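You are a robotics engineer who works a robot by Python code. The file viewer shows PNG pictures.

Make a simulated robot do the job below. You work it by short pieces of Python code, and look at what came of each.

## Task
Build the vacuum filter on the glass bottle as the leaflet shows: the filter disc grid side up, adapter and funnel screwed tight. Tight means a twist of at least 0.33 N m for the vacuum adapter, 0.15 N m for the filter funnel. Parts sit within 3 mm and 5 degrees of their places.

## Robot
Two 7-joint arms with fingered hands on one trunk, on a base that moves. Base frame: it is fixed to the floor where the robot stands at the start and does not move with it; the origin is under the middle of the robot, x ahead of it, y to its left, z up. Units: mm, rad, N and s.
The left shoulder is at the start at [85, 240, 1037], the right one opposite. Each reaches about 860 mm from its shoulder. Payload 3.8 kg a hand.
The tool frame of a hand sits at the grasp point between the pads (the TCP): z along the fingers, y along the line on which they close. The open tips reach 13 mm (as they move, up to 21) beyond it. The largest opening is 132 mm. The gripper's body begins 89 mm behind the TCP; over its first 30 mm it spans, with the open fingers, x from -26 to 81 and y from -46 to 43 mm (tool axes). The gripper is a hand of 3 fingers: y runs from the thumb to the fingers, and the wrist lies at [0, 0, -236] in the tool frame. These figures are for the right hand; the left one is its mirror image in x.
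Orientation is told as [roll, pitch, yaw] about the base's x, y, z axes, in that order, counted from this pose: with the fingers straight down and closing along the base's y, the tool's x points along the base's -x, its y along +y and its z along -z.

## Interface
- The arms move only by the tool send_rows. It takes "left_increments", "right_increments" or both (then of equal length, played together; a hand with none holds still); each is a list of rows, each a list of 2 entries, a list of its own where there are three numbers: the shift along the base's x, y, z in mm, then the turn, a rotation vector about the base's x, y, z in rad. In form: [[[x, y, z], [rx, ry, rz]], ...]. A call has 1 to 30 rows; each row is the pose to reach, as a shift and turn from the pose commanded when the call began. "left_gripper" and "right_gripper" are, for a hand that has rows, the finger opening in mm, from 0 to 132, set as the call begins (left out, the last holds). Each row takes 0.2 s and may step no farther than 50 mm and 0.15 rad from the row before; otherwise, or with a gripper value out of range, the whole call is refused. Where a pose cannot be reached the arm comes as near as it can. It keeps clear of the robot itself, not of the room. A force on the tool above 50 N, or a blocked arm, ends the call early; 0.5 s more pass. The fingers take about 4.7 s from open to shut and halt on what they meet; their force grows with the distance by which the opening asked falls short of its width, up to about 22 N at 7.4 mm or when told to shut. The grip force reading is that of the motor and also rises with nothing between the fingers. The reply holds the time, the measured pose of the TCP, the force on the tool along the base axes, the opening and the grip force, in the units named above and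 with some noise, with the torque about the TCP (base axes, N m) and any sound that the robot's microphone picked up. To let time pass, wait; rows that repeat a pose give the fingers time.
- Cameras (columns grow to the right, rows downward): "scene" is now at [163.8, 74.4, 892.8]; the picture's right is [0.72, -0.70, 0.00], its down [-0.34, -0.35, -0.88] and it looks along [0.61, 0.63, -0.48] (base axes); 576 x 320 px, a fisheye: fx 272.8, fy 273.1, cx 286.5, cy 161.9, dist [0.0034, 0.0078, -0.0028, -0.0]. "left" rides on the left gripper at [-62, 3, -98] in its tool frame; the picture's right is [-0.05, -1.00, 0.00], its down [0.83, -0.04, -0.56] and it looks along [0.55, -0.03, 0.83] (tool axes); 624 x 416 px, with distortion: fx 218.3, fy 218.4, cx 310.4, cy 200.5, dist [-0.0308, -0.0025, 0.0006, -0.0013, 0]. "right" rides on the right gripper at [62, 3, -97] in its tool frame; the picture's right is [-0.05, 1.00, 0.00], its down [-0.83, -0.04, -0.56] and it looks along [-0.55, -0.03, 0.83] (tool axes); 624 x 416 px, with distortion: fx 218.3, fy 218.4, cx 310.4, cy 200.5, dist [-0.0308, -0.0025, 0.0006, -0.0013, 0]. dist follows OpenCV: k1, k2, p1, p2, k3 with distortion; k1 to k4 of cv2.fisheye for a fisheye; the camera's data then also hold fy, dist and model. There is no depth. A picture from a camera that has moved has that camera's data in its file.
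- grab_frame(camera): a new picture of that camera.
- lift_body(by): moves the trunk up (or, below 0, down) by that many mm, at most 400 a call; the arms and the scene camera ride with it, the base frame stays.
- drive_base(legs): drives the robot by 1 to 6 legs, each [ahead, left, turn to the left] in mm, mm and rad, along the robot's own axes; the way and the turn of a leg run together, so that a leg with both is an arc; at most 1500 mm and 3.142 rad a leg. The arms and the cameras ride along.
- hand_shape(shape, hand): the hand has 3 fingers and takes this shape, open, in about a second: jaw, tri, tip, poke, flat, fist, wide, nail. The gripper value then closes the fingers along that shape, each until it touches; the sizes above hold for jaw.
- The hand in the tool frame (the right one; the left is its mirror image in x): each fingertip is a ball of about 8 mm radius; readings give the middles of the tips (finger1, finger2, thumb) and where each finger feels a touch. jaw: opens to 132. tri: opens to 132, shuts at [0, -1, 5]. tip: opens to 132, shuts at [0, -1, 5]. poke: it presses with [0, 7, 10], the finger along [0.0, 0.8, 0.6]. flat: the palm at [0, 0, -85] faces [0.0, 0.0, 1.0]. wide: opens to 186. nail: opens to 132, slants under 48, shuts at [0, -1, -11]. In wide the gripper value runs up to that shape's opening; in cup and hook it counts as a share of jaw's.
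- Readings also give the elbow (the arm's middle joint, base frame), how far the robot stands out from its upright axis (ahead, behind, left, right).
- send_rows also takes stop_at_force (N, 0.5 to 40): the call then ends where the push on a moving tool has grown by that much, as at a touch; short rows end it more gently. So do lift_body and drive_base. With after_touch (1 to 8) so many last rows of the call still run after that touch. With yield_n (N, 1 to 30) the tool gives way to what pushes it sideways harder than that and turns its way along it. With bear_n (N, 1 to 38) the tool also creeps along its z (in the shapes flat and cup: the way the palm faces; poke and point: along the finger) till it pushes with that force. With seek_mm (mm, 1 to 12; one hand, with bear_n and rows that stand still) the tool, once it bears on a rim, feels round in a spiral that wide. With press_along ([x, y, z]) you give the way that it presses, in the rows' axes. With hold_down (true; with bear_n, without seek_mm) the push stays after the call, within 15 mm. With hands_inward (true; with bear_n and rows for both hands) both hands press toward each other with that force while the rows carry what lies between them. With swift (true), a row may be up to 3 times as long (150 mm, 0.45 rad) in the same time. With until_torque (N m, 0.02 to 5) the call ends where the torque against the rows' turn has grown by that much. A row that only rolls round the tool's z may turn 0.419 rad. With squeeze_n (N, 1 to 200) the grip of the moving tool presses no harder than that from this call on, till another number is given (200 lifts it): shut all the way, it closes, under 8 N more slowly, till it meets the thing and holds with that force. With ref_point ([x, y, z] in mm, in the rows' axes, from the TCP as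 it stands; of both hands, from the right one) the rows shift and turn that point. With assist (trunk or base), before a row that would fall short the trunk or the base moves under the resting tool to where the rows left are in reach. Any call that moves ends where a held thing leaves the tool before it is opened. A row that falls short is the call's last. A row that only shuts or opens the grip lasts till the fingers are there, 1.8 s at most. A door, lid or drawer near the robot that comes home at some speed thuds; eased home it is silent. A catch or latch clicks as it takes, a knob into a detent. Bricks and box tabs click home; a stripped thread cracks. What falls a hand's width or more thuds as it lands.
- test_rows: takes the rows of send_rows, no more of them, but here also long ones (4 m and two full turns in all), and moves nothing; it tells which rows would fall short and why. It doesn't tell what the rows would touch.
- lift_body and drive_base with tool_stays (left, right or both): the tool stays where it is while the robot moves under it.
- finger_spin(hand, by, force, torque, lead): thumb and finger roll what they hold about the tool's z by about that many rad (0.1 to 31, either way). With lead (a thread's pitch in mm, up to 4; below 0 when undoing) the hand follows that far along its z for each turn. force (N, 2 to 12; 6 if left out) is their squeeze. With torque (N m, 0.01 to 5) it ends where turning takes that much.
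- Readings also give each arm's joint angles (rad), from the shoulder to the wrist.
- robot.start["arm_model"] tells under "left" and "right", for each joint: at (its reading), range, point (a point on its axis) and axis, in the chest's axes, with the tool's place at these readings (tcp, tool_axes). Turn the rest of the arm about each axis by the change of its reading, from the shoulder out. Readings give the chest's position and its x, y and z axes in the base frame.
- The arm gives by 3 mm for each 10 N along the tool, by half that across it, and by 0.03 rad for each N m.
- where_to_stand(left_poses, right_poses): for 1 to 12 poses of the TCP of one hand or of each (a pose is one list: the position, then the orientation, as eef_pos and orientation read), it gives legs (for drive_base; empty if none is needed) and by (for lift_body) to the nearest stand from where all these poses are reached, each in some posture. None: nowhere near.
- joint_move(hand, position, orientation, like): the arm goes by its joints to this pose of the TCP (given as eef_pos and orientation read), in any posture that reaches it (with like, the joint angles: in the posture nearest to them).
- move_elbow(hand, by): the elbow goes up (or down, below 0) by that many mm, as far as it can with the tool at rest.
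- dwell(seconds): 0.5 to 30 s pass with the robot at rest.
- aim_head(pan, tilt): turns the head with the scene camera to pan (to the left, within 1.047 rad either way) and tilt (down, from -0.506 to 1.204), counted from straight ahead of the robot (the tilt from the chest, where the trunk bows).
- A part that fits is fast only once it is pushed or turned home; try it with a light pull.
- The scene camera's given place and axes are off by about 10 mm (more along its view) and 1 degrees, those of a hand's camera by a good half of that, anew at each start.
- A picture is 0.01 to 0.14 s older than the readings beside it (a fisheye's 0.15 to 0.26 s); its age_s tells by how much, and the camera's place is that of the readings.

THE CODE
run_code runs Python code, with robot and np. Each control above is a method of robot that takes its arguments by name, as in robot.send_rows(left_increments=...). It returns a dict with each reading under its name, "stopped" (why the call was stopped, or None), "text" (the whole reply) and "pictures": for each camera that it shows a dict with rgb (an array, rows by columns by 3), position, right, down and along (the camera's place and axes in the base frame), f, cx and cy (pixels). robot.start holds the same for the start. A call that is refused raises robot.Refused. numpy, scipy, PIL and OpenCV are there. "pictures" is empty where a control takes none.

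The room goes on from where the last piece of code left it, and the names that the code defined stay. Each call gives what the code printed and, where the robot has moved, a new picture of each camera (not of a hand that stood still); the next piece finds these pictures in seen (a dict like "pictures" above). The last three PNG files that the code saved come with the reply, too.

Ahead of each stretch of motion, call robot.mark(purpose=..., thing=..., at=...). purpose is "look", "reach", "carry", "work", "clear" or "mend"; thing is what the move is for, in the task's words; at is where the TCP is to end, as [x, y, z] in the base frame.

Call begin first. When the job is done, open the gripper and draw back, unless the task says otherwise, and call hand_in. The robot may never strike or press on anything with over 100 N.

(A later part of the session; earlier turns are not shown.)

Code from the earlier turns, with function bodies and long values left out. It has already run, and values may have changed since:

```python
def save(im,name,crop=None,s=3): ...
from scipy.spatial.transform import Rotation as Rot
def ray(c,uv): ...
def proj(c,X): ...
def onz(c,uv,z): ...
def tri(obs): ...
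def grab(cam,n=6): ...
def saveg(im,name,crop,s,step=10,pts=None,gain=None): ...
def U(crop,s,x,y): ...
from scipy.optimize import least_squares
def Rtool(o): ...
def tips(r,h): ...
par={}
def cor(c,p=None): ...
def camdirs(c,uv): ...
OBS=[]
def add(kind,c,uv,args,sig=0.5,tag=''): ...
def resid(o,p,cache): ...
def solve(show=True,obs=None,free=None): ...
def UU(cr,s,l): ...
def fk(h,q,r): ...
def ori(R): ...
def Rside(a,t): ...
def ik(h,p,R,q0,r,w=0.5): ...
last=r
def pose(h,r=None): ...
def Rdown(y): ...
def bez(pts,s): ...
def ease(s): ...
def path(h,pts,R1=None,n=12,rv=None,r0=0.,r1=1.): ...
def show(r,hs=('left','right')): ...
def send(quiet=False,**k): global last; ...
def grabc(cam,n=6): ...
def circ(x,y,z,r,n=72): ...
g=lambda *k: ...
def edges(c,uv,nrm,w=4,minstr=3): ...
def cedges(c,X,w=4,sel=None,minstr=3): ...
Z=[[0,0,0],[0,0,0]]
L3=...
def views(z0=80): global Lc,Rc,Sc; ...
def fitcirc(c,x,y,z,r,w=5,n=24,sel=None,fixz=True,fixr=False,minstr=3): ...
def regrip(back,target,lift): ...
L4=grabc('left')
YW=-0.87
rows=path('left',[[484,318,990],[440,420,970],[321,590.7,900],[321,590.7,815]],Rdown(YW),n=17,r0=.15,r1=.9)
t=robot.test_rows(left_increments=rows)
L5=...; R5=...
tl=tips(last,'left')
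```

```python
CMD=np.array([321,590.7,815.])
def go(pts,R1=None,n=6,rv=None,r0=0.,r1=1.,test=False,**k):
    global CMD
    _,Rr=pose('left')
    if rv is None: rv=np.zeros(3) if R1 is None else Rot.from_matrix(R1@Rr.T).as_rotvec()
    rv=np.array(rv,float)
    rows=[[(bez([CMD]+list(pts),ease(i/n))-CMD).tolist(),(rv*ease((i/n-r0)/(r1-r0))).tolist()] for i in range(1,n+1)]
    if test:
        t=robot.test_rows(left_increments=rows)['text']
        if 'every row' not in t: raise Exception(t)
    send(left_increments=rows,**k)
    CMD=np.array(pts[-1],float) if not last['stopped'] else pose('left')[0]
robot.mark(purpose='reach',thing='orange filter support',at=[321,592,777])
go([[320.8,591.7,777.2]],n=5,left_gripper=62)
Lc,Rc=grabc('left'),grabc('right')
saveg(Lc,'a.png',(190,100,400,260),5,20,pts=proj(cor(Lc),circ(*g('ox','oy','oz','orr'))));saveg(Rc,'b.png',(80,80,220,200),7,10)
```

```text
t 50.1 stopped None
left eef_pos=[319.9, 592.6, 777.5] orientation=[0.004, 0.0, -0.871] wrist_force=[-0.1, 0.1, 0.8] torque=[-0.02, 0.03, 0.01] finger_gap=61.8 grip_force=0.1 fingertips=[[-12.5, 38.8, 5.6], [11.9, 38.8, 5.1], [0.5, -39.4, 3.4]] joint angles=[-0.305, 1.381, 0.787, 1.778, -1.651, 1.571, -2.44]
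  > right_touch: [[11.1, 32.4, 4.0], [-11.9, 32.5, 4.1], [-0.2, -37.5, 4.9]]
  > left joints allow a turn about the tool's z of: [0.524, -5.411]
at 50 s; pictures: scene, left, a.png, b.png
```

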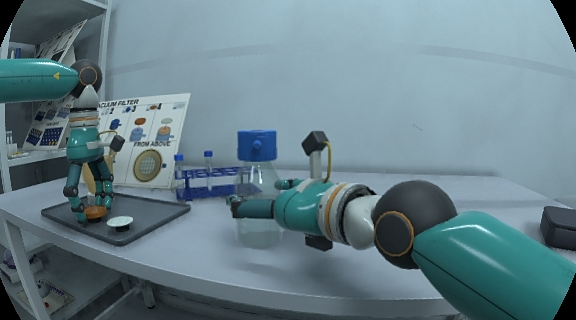

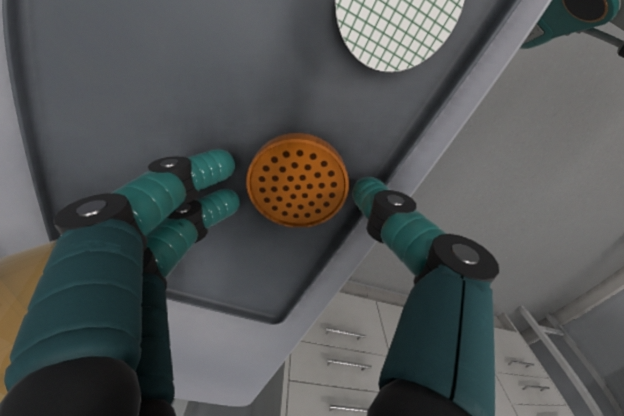

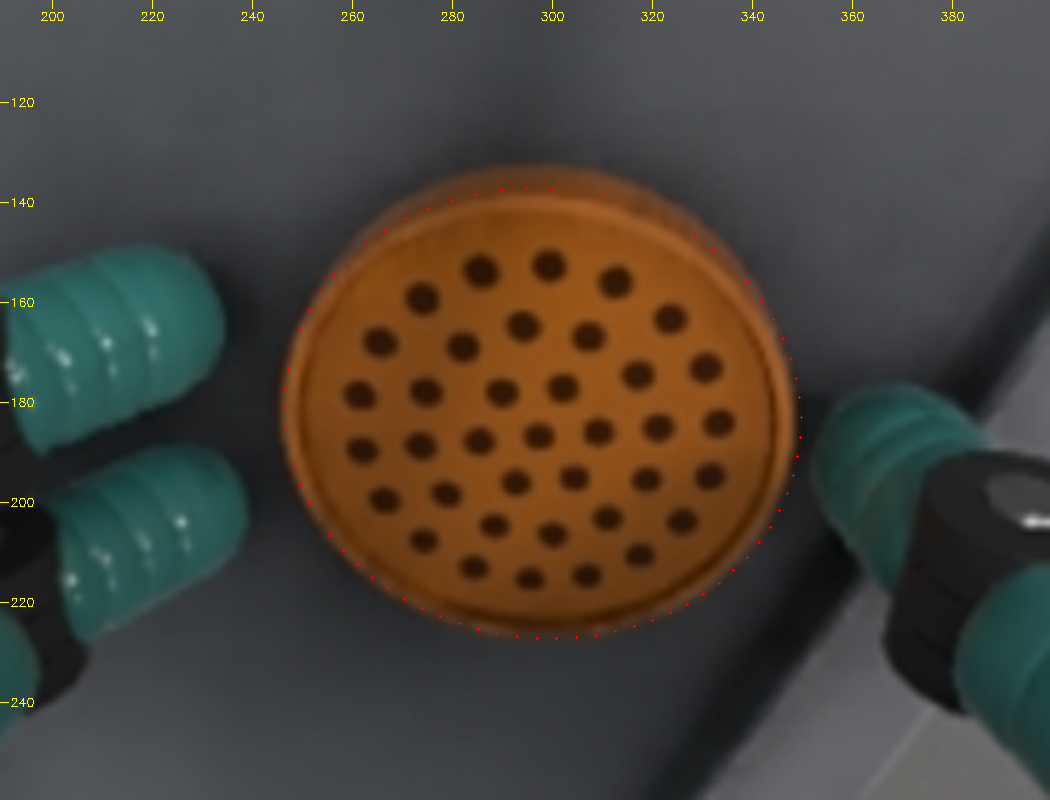

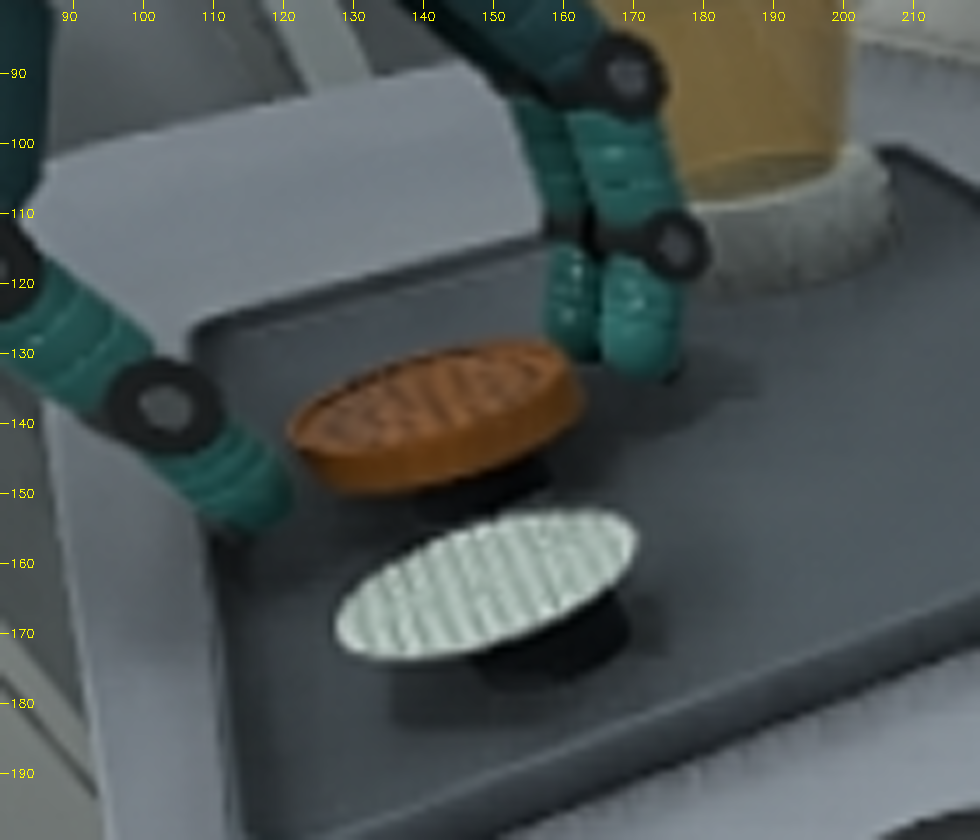

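```python
L6=Lc;add('pt',L6,U((190,100),5,539,436),['ox','oy','ofz'],.4,'L6o')
send(left_increments=[[[0.3,-0.3,-0.8],[0,0,0]]]*4,left_gripper=0,squeeze_n=8);CMD=CMD+[.3,-.3,-.8]
Lc,Rc=grabc('left'),grabc('right')
saveg(Lc,'a.png',(190,100,400,260),5,20,pts=proj(cor(Lc),circ(*g('ox','oy','oz','orr'))));saveg(Rc,'b.png',(80,80,220,200),7,10)
```

```text
t 52.0 stopped None
left eef_pos=[319.4, 594.2, 776.2] orientation=[0.002, 0.0, -0.871] wrist_force=[0.1, 0.0, 0.0] torque=[0.02, -0.02, -0.02] finger_gap=44.3 grip_force=7.7 fingertips=[[-12.4, 30.2, 5.1], [12.1, 26.9, 5.1], [0.6, -32.4, 3.5]] joint angles=[-0.304, 1.381, 0.784, 1.778, -1.653, 1.567, -2.44]
  > left_mean force: [0.1, -0.19, -0.41]
  > left_touch: [[-11.6, 23.4, 5.7], [9.5, 21.5, 4.6], [-0.7, -25.6, 3.2]]
  > right_mean force: [-0.1, 0.04, 0.04]
  > right_touch: [[11.3, 31.9, 3.4], [-12.2, 32.6, 4.2], [0.6, -37.2, 4.9]]
  > left joints allow a turn about the tool's z of: [0.524, -5.411]
at 52 s; pictures: scene, left, a.png, b.png
```

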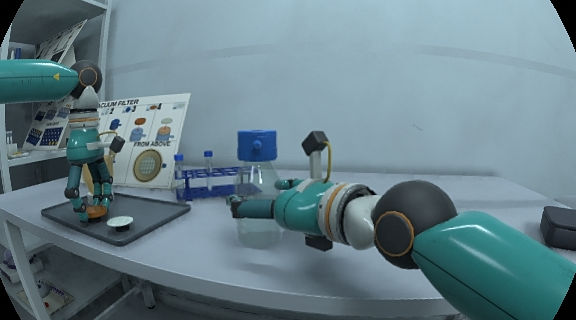

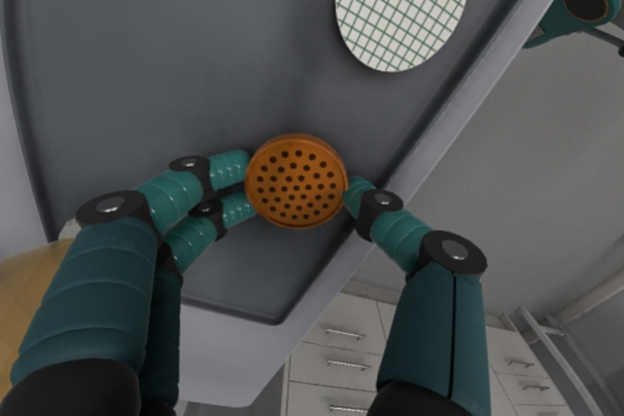

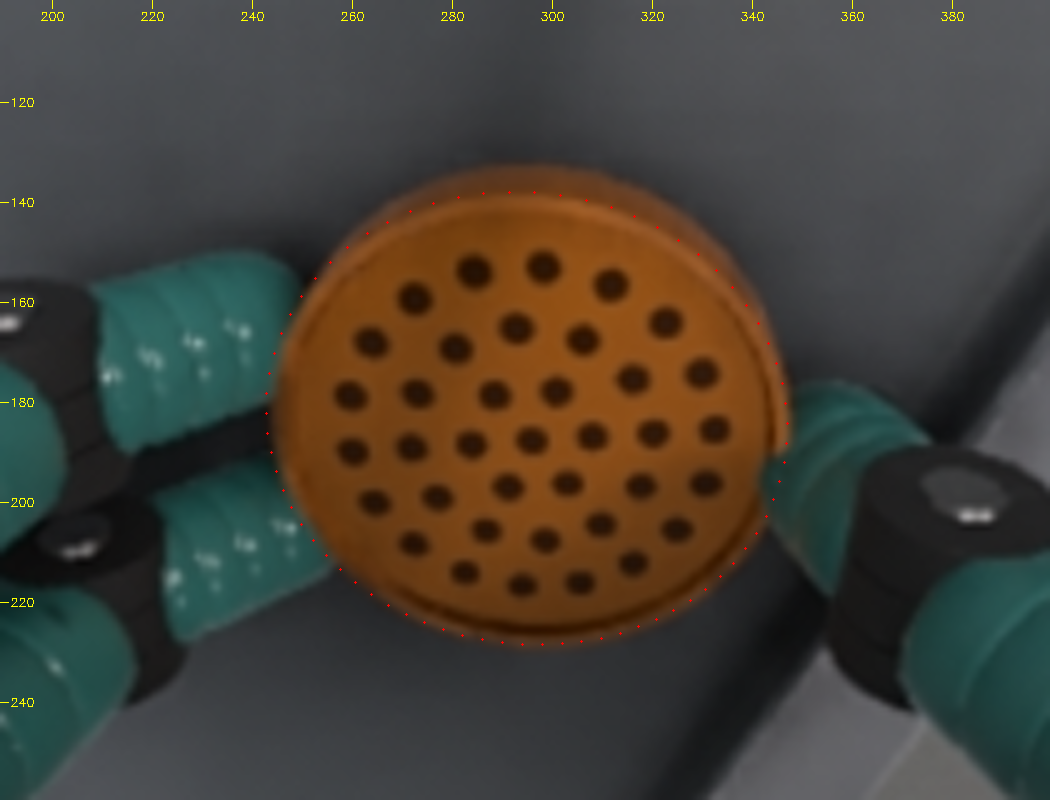

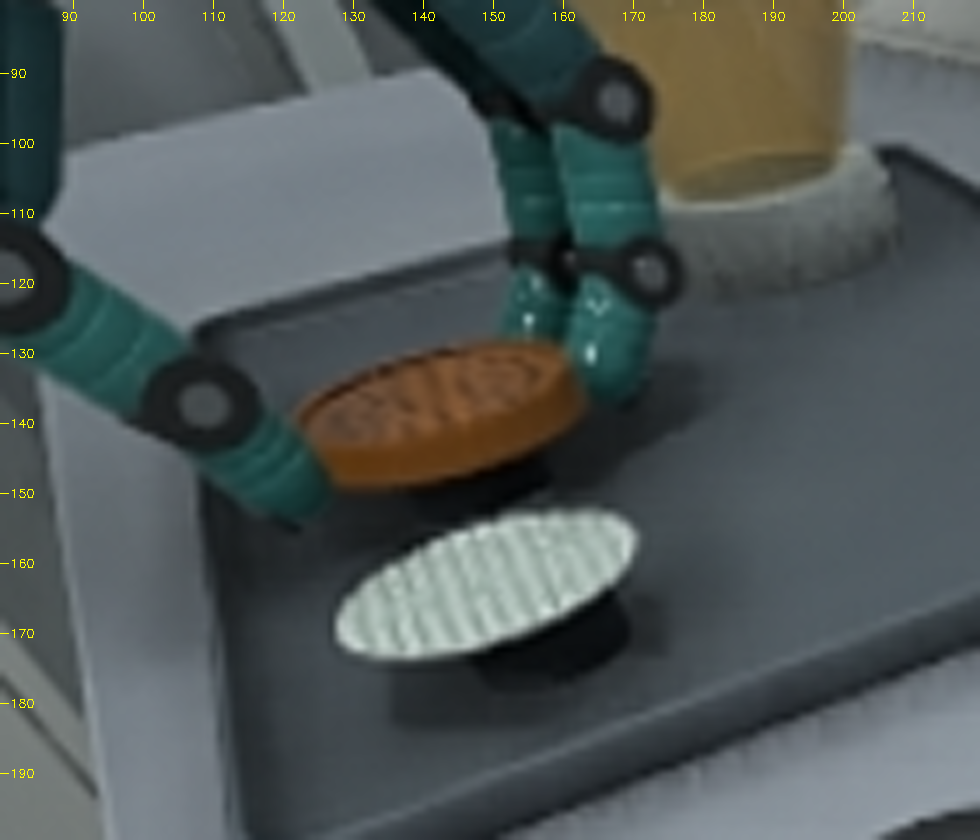

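```python
robot.mark(purpose='carry',thing='orange filter support',at=[485,321,942])
go([[321,591.5,860],[321,591.5,960],[440,400,1000],[485.3,321,985],[485.3,321,942]],n=20,test=True)
Lc,Sc=grabc('left'),grabc('scene',8)
saveg(Lc,'a.png',(190,90,400,260),5,20);saveg(Sc,'c.png',(215,85,295,165),11,10)
```

```text
t 56.3 stopped None
left eef_pos=[485.0, 321.3, 941.5] orientation=[0.002, 0.002, -0.871] wrist_force=[0.2, 1.1, 0.6] torque=[0.01, 0.04, 0.02] finger_gap=44.4 grip_force=7.7 fingertips=[[-12.4, 30.2, 5.1], [12.1, 26.9, 5.1], [0.6, -32.4, 3.5]] joint angles=[-0.384, 2.295, 1.011, 1.698, -1.082, 1.47, -1.819]
  > left_touch: [[-11.0, 22.6, 4.6], [8.7, 20.7, 5.2], [-1.1, -25.7, 3.6]]
  > right_touch: [[11.3, 32.6, 4.3], [-12.1, 32.6, 4.9], [0.2, -37.1, 4.9]]
  > left joints allow a turn about the tool's z of: [1.222, -5.061]
at 56 s; pictures: scene, left, a.png, c.png
```

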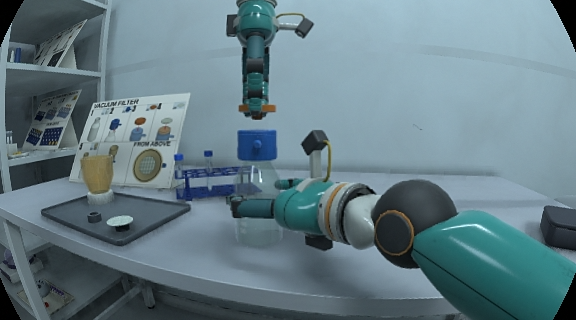

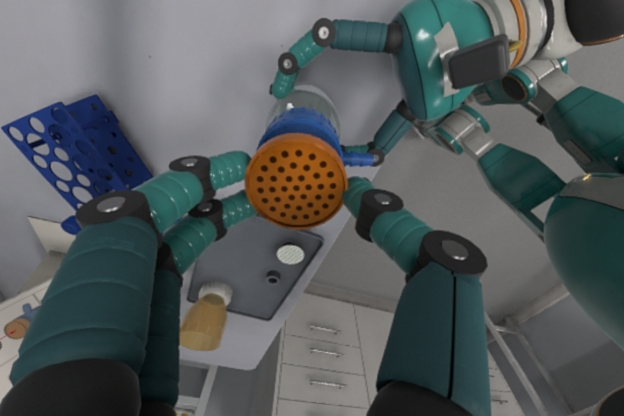

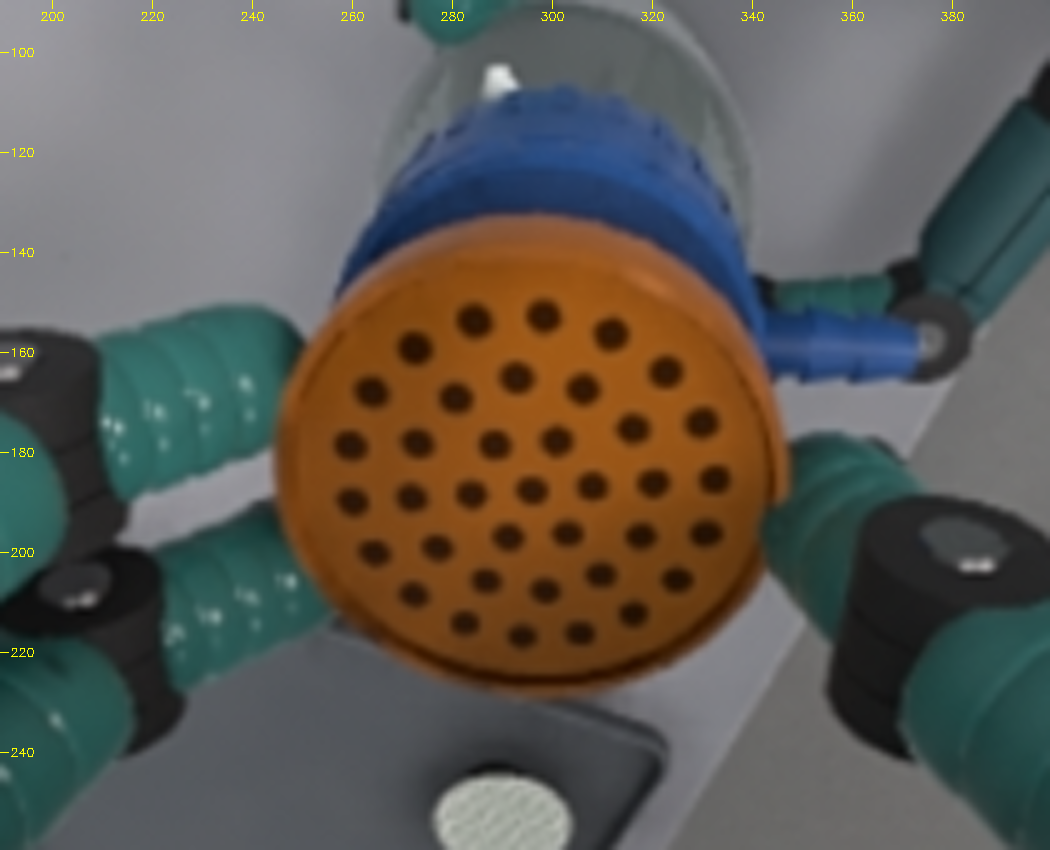

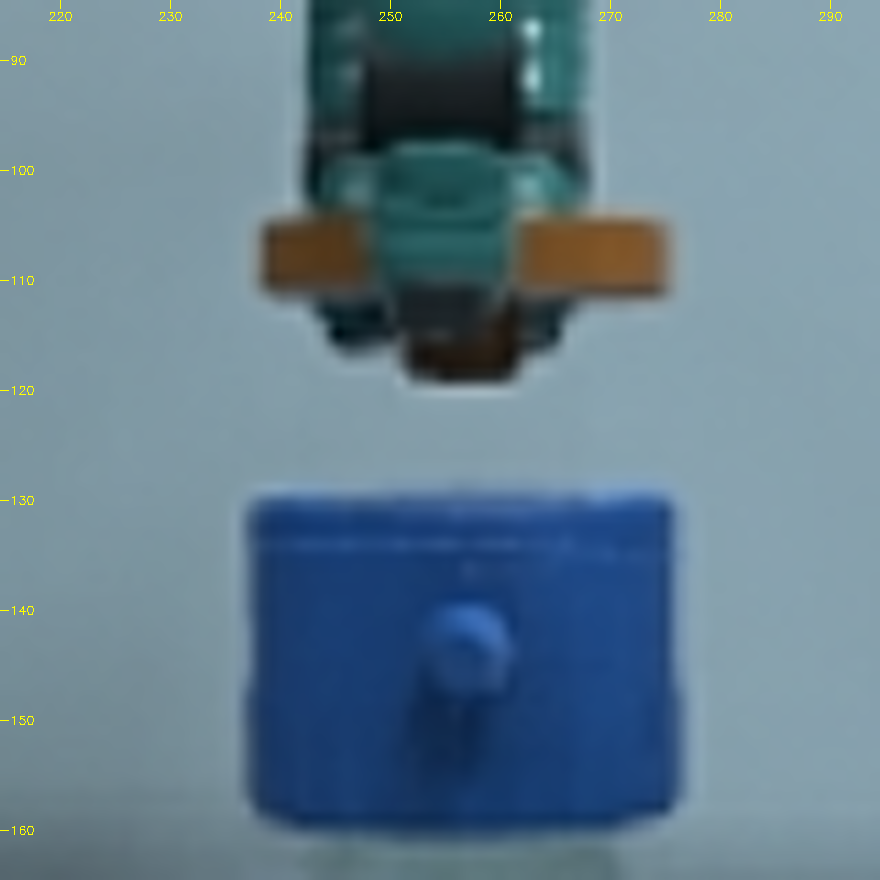

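```python
def fitpts(c,uv,x,y,z,r):
    o=dict(kind='circ',c=c,d=camdirs(c,uv))
    def F(u): o['args']=[u[0],u[1],z,r];return resid(o,par,{})
    s=least_squares(F,[x,y]);return s.x.round(1),s.fun.round(1)
print('adapter',fitpts(Lc,UU((190,90),5,[(345,280),(400,213),(470,177),(545,166),(620,177),(700,223),(750,295)]),485,319,910.5,27))
print('support',onz(cor(Lc),U((190,90),5,532,490),941.5-1.4))
cS=cor(Sc)
def atdist(c,uv,xy):
    d=ray(c,uv);t=np.linalg.norm(np.array(xy)-c['position'][:2])/np.linalg.norm(d[:2]);return (c['position']+t*d).round(1)
for q in((464,217),(464,296),(462,383),(462,500),(464,815)): print(atdist(cS,U((215,85),11,*q),(485.5,319.5)))
```

```text
adapter (array([485.1, 320.2]), array([ 0.8,  0.1, -0.4, -0.5, -0. ,  0.4,  0.4]))
support [486.251 319.31  940.1  ]
[486.1 318.9 947.3]
[486.  318.9 937.2]
[485.8 319.1 926.2]
[485.8 319.2 911.3]
[485.6 319.3 870.8]
at 56 s; pictures: none, as the robot has not moved
```

```python
L7,S7=Lc,Sc
robot.mark(purpose='carry',thing='orange filter support',at=[485,321,915])
rows=[[[-0.3,0,-z],[0,0,0]] for z in (5,10,13,15,17,19,21,23,24.5,26,27,28,29,30)]
send(left_increments=rows,stop_at_force=3)
Lc,Sc=grabc('left'),grabc('scene',8)
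saveg(Lc,'a.png',(190,90,400,260),5,20);saveg(Sc,'c.png',(215,85,295,165),11,10)
```

```text
t 58.8 stopped stopped in row 10 (left hand): the force on the tool changed by as much as was asked; the commanded pose now lies on the row's line, as far along as the tool got
left eef_pos=[485.0, 322.0, 918.4] orientation=[0.002, 0.0, -0.871] wrist_force=[0.2, -0.4, 1.4] torque=[0.01, -0.01, -0.01] finger_gap=44.3 grip_force=8.4 fingertips=[[-12.4, 30.2, 5.1], [12.1, 26.9, 5.1], [0.6, -32.4, 3.5]] joint angles=[-0.41, 2.293, 0.986, 1.726, -1.101, 1.412, -1.813]
  > left_touch: [[-11.5, 23.3, 4.5], [9.2, 21.3, 4.3], [-0.7, -26.5, 4.0]]
  > right_touch: [[11.2, 32.2, 4.4], [-11.9, 32.2, 3.6], [-0.2, -36.5, 4.4]]
  > left joints allow a turn about the tool's z of: [1.222, -4.887]
  > stopped in row 10 (left hand): the force on the tool changed by as much as was asked; the commanded pose now lies on the row's line, as far along as the tool got
at 59 s; pictures: scene, left, a.png, c.png
```

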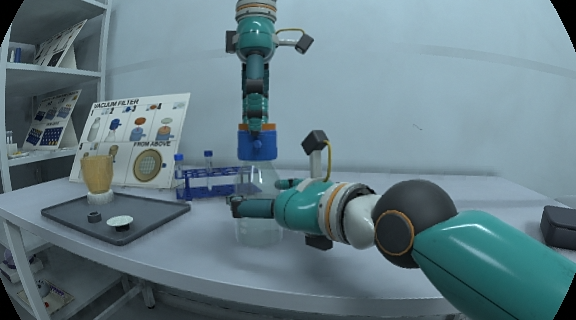

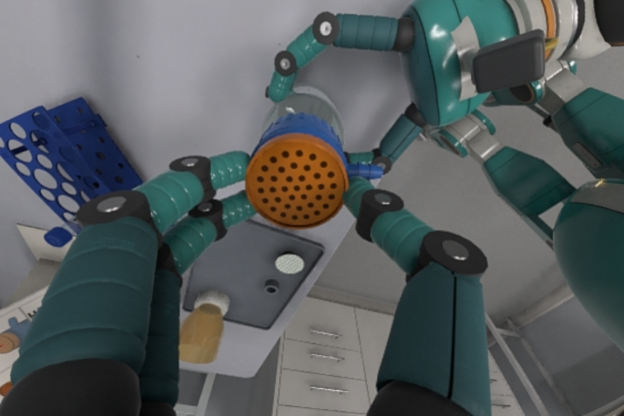

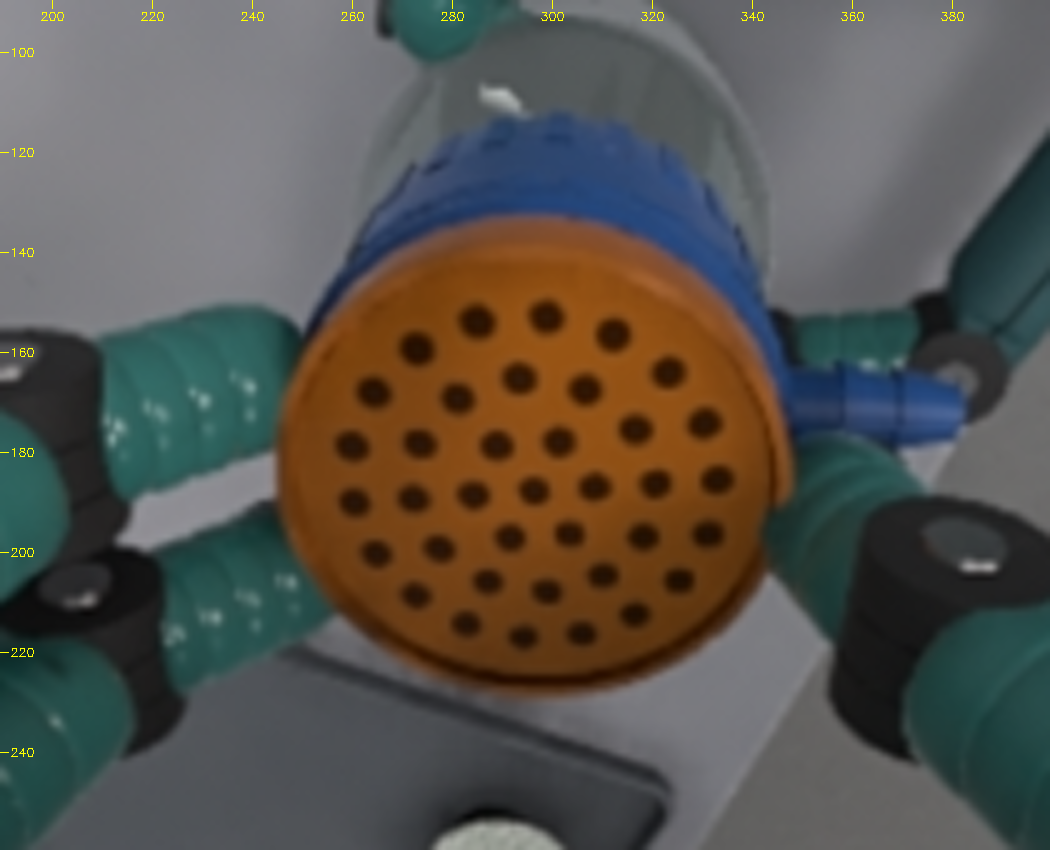

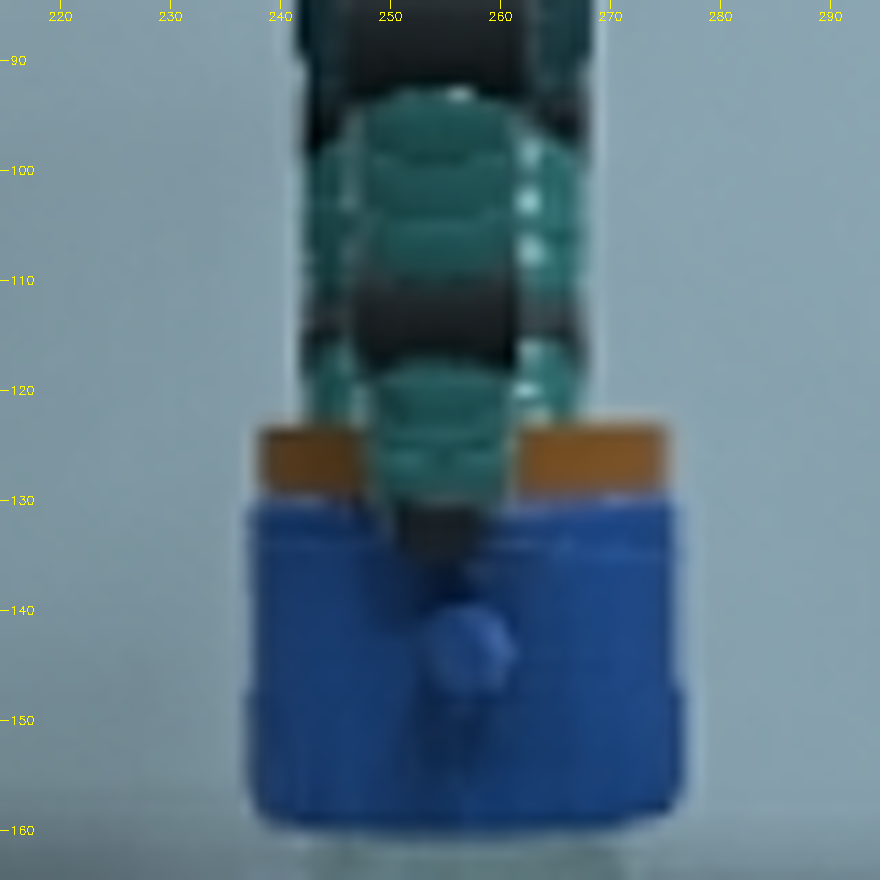

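```python
robot.mark(purpose='clear',thing='orange filter support',at=[485,322,918])
send(left_increments=[Z],left_gripper=62)
L8,S8=grabc('left'),grabc('scene',8)
saveg(L8,'a.png',(190,90,400,260),5,20);saveg(S8,'c.png',(215,85,295,165),11,10)
```

```text
t 59.9 stopped None
left eef_pos=[485.0, 321.9, 918.0] orientation=[0.002, 0.0, -0.871] wrist_force=[0.6, 0.0, -0.6] torque=[-0.01, 0.0, 0.0] finger_gap=61.5 grip_force=0.0 fingertips=[[-12.3, 38.5, 6.5], [12.0, 37.3, 4.7], [0.2, -40.1, 3.6]] joint angles=[-0.412, 2.293, 0.986, 1.726, -1.101, 1.41, -1.812]
  > left_mean force: [-0.32, 0.43, 0.76]
  > right_mean force: [0.08, -0.18, 0.13]
  > right_touch: [[10.8, 31.7, 3.7], [-12.4, 32.6, 4.0], [-0.5, -37.0, 4.8]]
  > left joints allow a turn about the tool's z of: [1.222, -4.887]
at 60 s; pictures: scene, left, a.png, c.png
```

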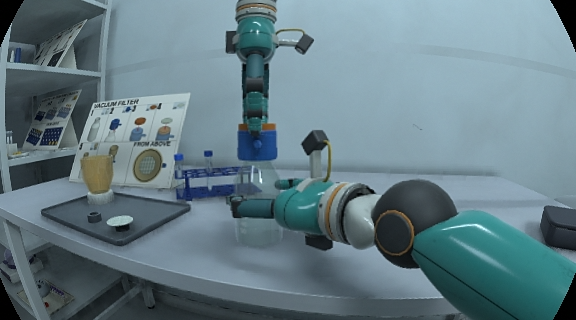

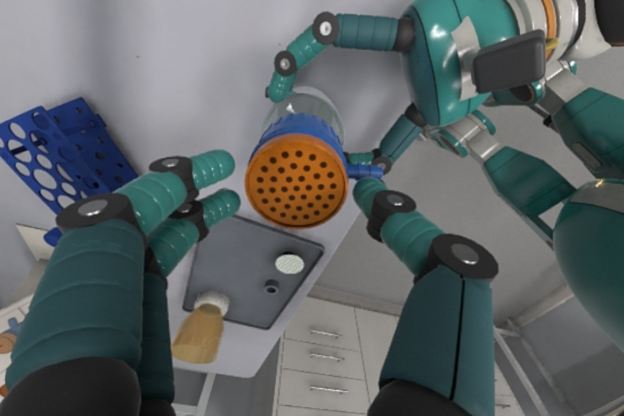

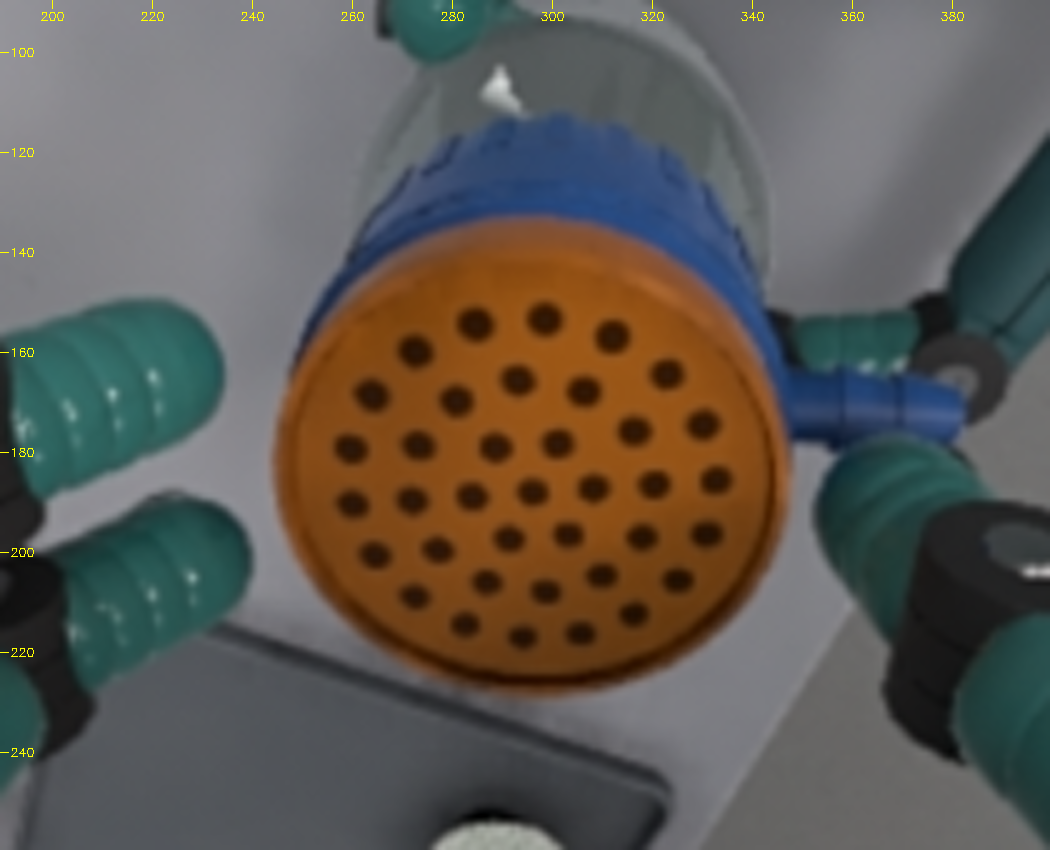

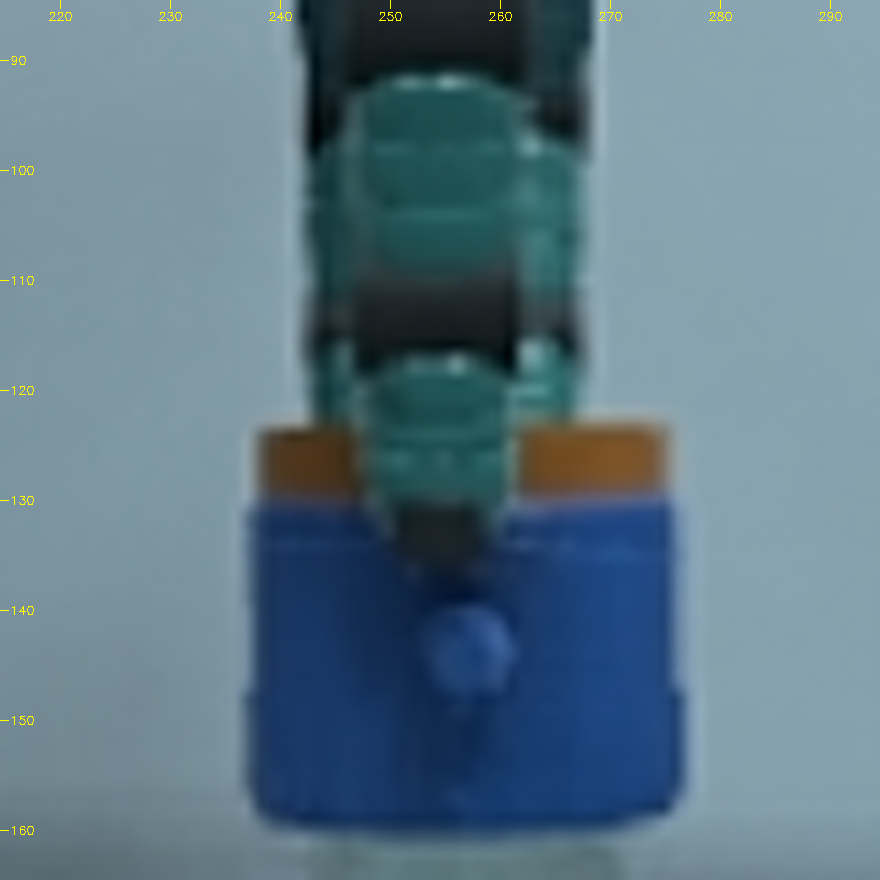

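```python
CMD=np.array([485,321,918.3])
robot.mark(purpose='reach',thing='filter disc',at=[345,509,800])
go([[485,321,995],[430,400,970],[345.5,508.9,890],[345.5,508.9,800]],n=15,test=True,left_gripper=58)
L9,R9,S9=grabc('left'),grabc('right',8),grabc('scene',10)
saveg(L9,'a.png',(200,80,400,260),5,20,pts=proj(cor(L9),circ(*g('dx','dy','dz','dr'))));saveg(R9,'b.png',(80,80,220,200),7,10,pts=proj(cor(R9),np.r_[circ(*g('dx','dy','dz','dr'),24),tips(last,'left')]));saveg(S9,'c.png',(225,105,290,165),13,10)
print(fitcirc(L9,*g('dx','dy','dz','dr')),fitcirc(L9,*g('dx','dy','dz',23.5),fixz=False,fixr=True))
```

```text
t 63.4 stopped None
left eef_pos=[344.2, 508.9, 803.5] orientation=[0.002, 0.0, -0.871] wrist_force=[0.1, 0.6, -0.6] torque=[0.02, 0.0, -0.02] finger_gap=57.5 grip_force=0.0 fingertips=[[-12.1, 37.3, 6.0], [12.1, 36.6, 4.7], [0.0, -37.9, 3.5]] joint angles=[-0.363, 1.527, 0.82, 1.981, -1.55, 1.524, -2.149]
  > right_touch: [[11.1, 32.2, 4.1], [-12.0, 31.9, 4.3], [0.3, -37.1, 4.6]]
  > left joints allow a turn about the tool's z of: [0.698, -5.061]
(array([344.91, 508.65, 770.09,  23.88]), 0.03, 24) (array([345.47, 507.87, 772.21,  23.5 ]), 0.04, 24)
at 63 s; pictures: scene, left, a.png, b.png, c.png
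```

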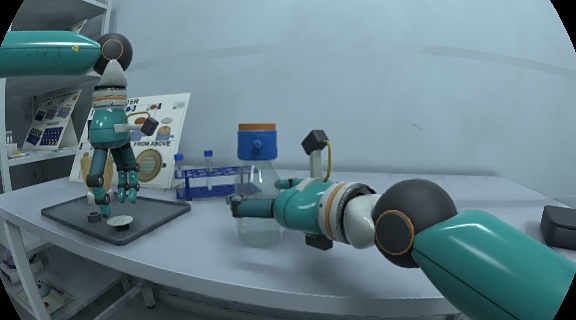

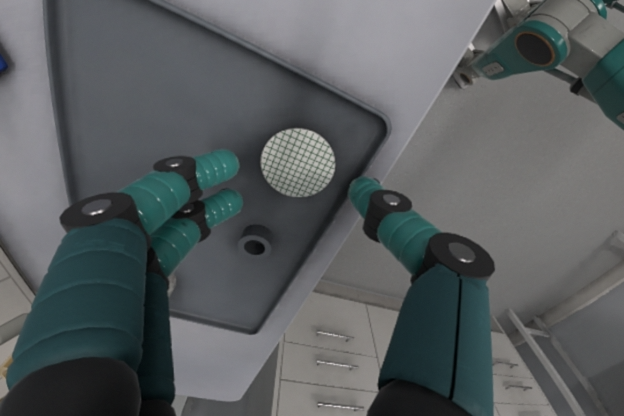

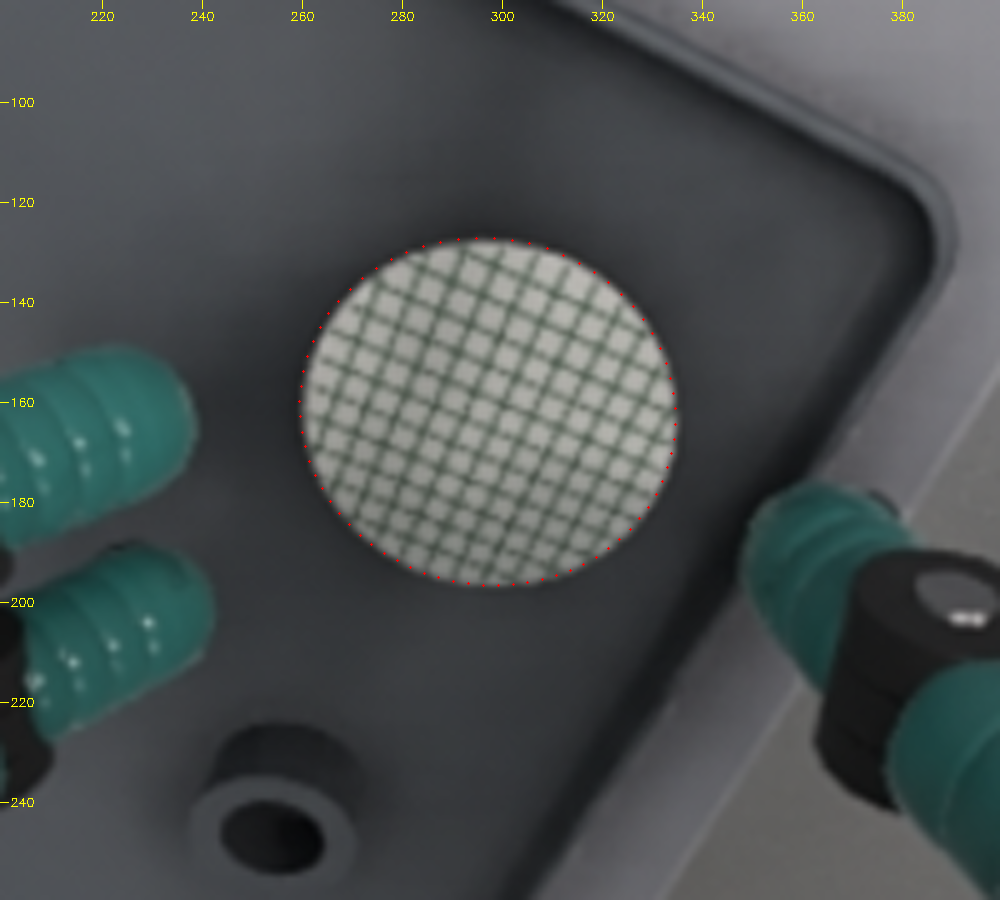

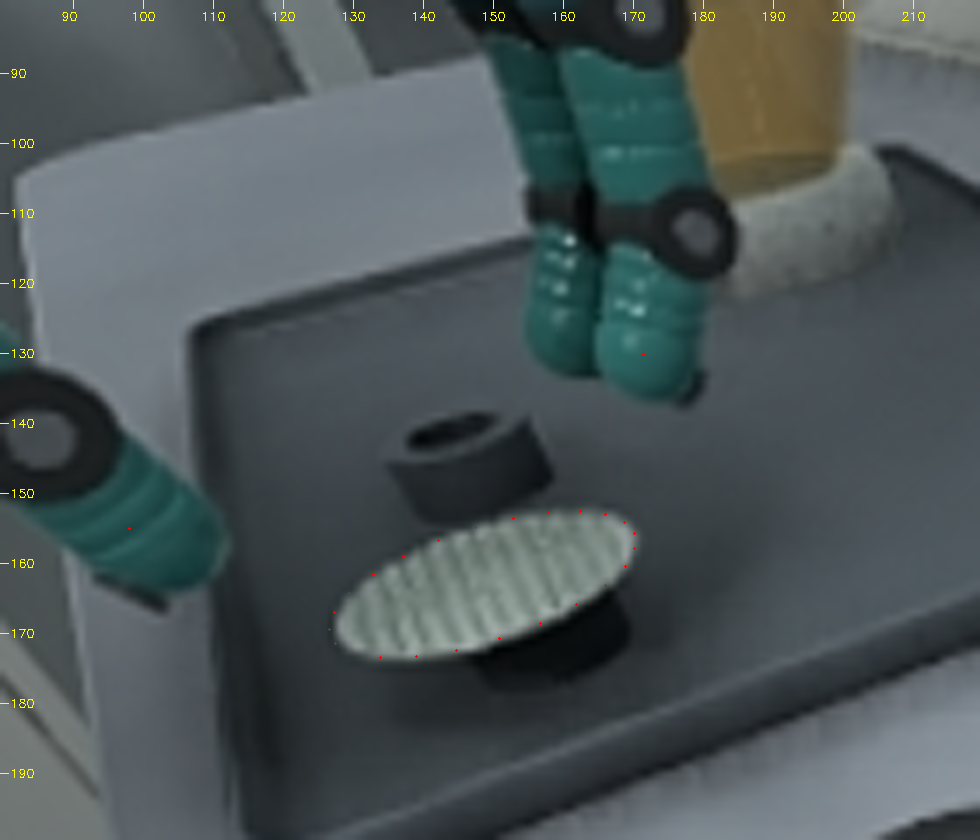

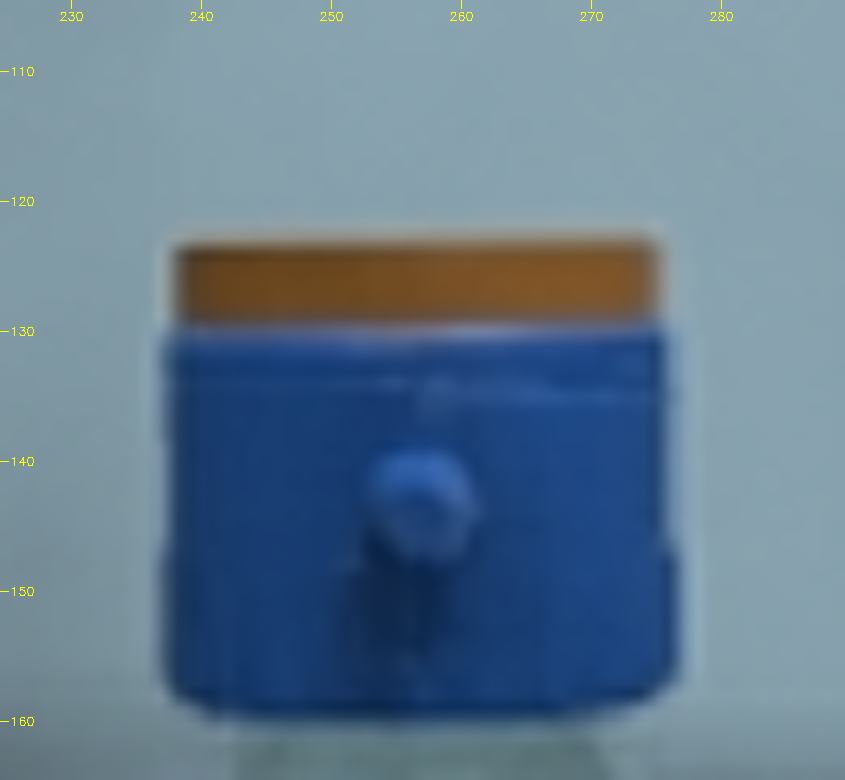

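```python
def tcp_now(n=5):
    out=[]
    for i in range(n):
        c=robot.grab_frame(camera='left')['pictures']['left'];out.append(c['position']-pose('left')[1]@np.array([-62,3,-98.]))
    return np.array(out)
print(tcp_now(3), L9['position']-pose('left')[0], L5['position']-L5['r']['left_eef_pos'],L6['position']-L6['r']['left_eef_pos'],L8['position']-L8['r']['left_eef_pos'])
print(last['chest position'],last['robot x, y, heading'])
CMD=pose('left')[0]
go([[345.3,508.5,777.5]],n=5)
L10,R10,S10=grabc('left'),grabc('right',10),grabc('scene',10)
saveg(L10,'a.png',(200,100,400,260),5,20,pts=proj(cor(L10),np.r_[circ(*g('dx','dy','dz','dr')),tips(last,'left')]));saveg(R10,'b.png',(90,120,200,210),9,10,pts=proj(cor(R10),np.r_[circ(*g('dx','dy','dz','dr'),24),tips(last,'left')]));saveg(S10,'c.png',(85,190,155,245),13,10,pts=proj(cor(S10),np.r_[circ(*g('dx','dy','dz','dr'),24),tips(last,'left')]))
print(fitcirc(L10,*g('dx','dy','dz','dr')),fitcirc(L10,*g('dx','dy','dz',23.5),fixz=False,fixr=True),L10['position']-pose('left')[0])
```

```text
[[345.323 509.622 801.794]
 [345.323 509.622 801.794]
 [345.323 509.622 801.794]] [ 43.2 -44.9  96.3] [ 43.3 -44.2  97.1] [ 44.4 -43.5  97.3] [ 44.2 -45.9  98.5]
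[47.1, 0.4, 1045.2] [-0.6, 2.6, 0.001]
t 64.8 stopped None
left eef_pos=[346.8, 508.2, 776.7] orientation=[0.002, 0.0, -0.871] wrist_force=[0.3, 0.3, 0.3] torque=[0.02, 0.01, 0.01] finger_gap=57.5 grip_force=0.0 fingertips=[[-12.1, 37.3, 6.0], [12.1, 36.6, 4.7], [0.0, -37.9, 3.5]] joint angles=[-0.356, 1.543, 0.723, 1.976, -1.58, 1.436, -2.142]
  > right_touch: [[11.1, 31.9, 4.5], [-13.2, 32.0, 4.0], [0.1, -37.4, 5.4]]
  > left joints allow a turn about the tool's z of: [0.873, -5.061]
(array([345.02, 508.81, 770.09,  23.9 ]), 0.16, 24) (array([345.63, 507.97, 771.86,  23.5 ]), 0.21, 24) [ 41.9 -45.1  95.9]
at 65 s; pictures: scene, left, a.png, b.png, c.png
```

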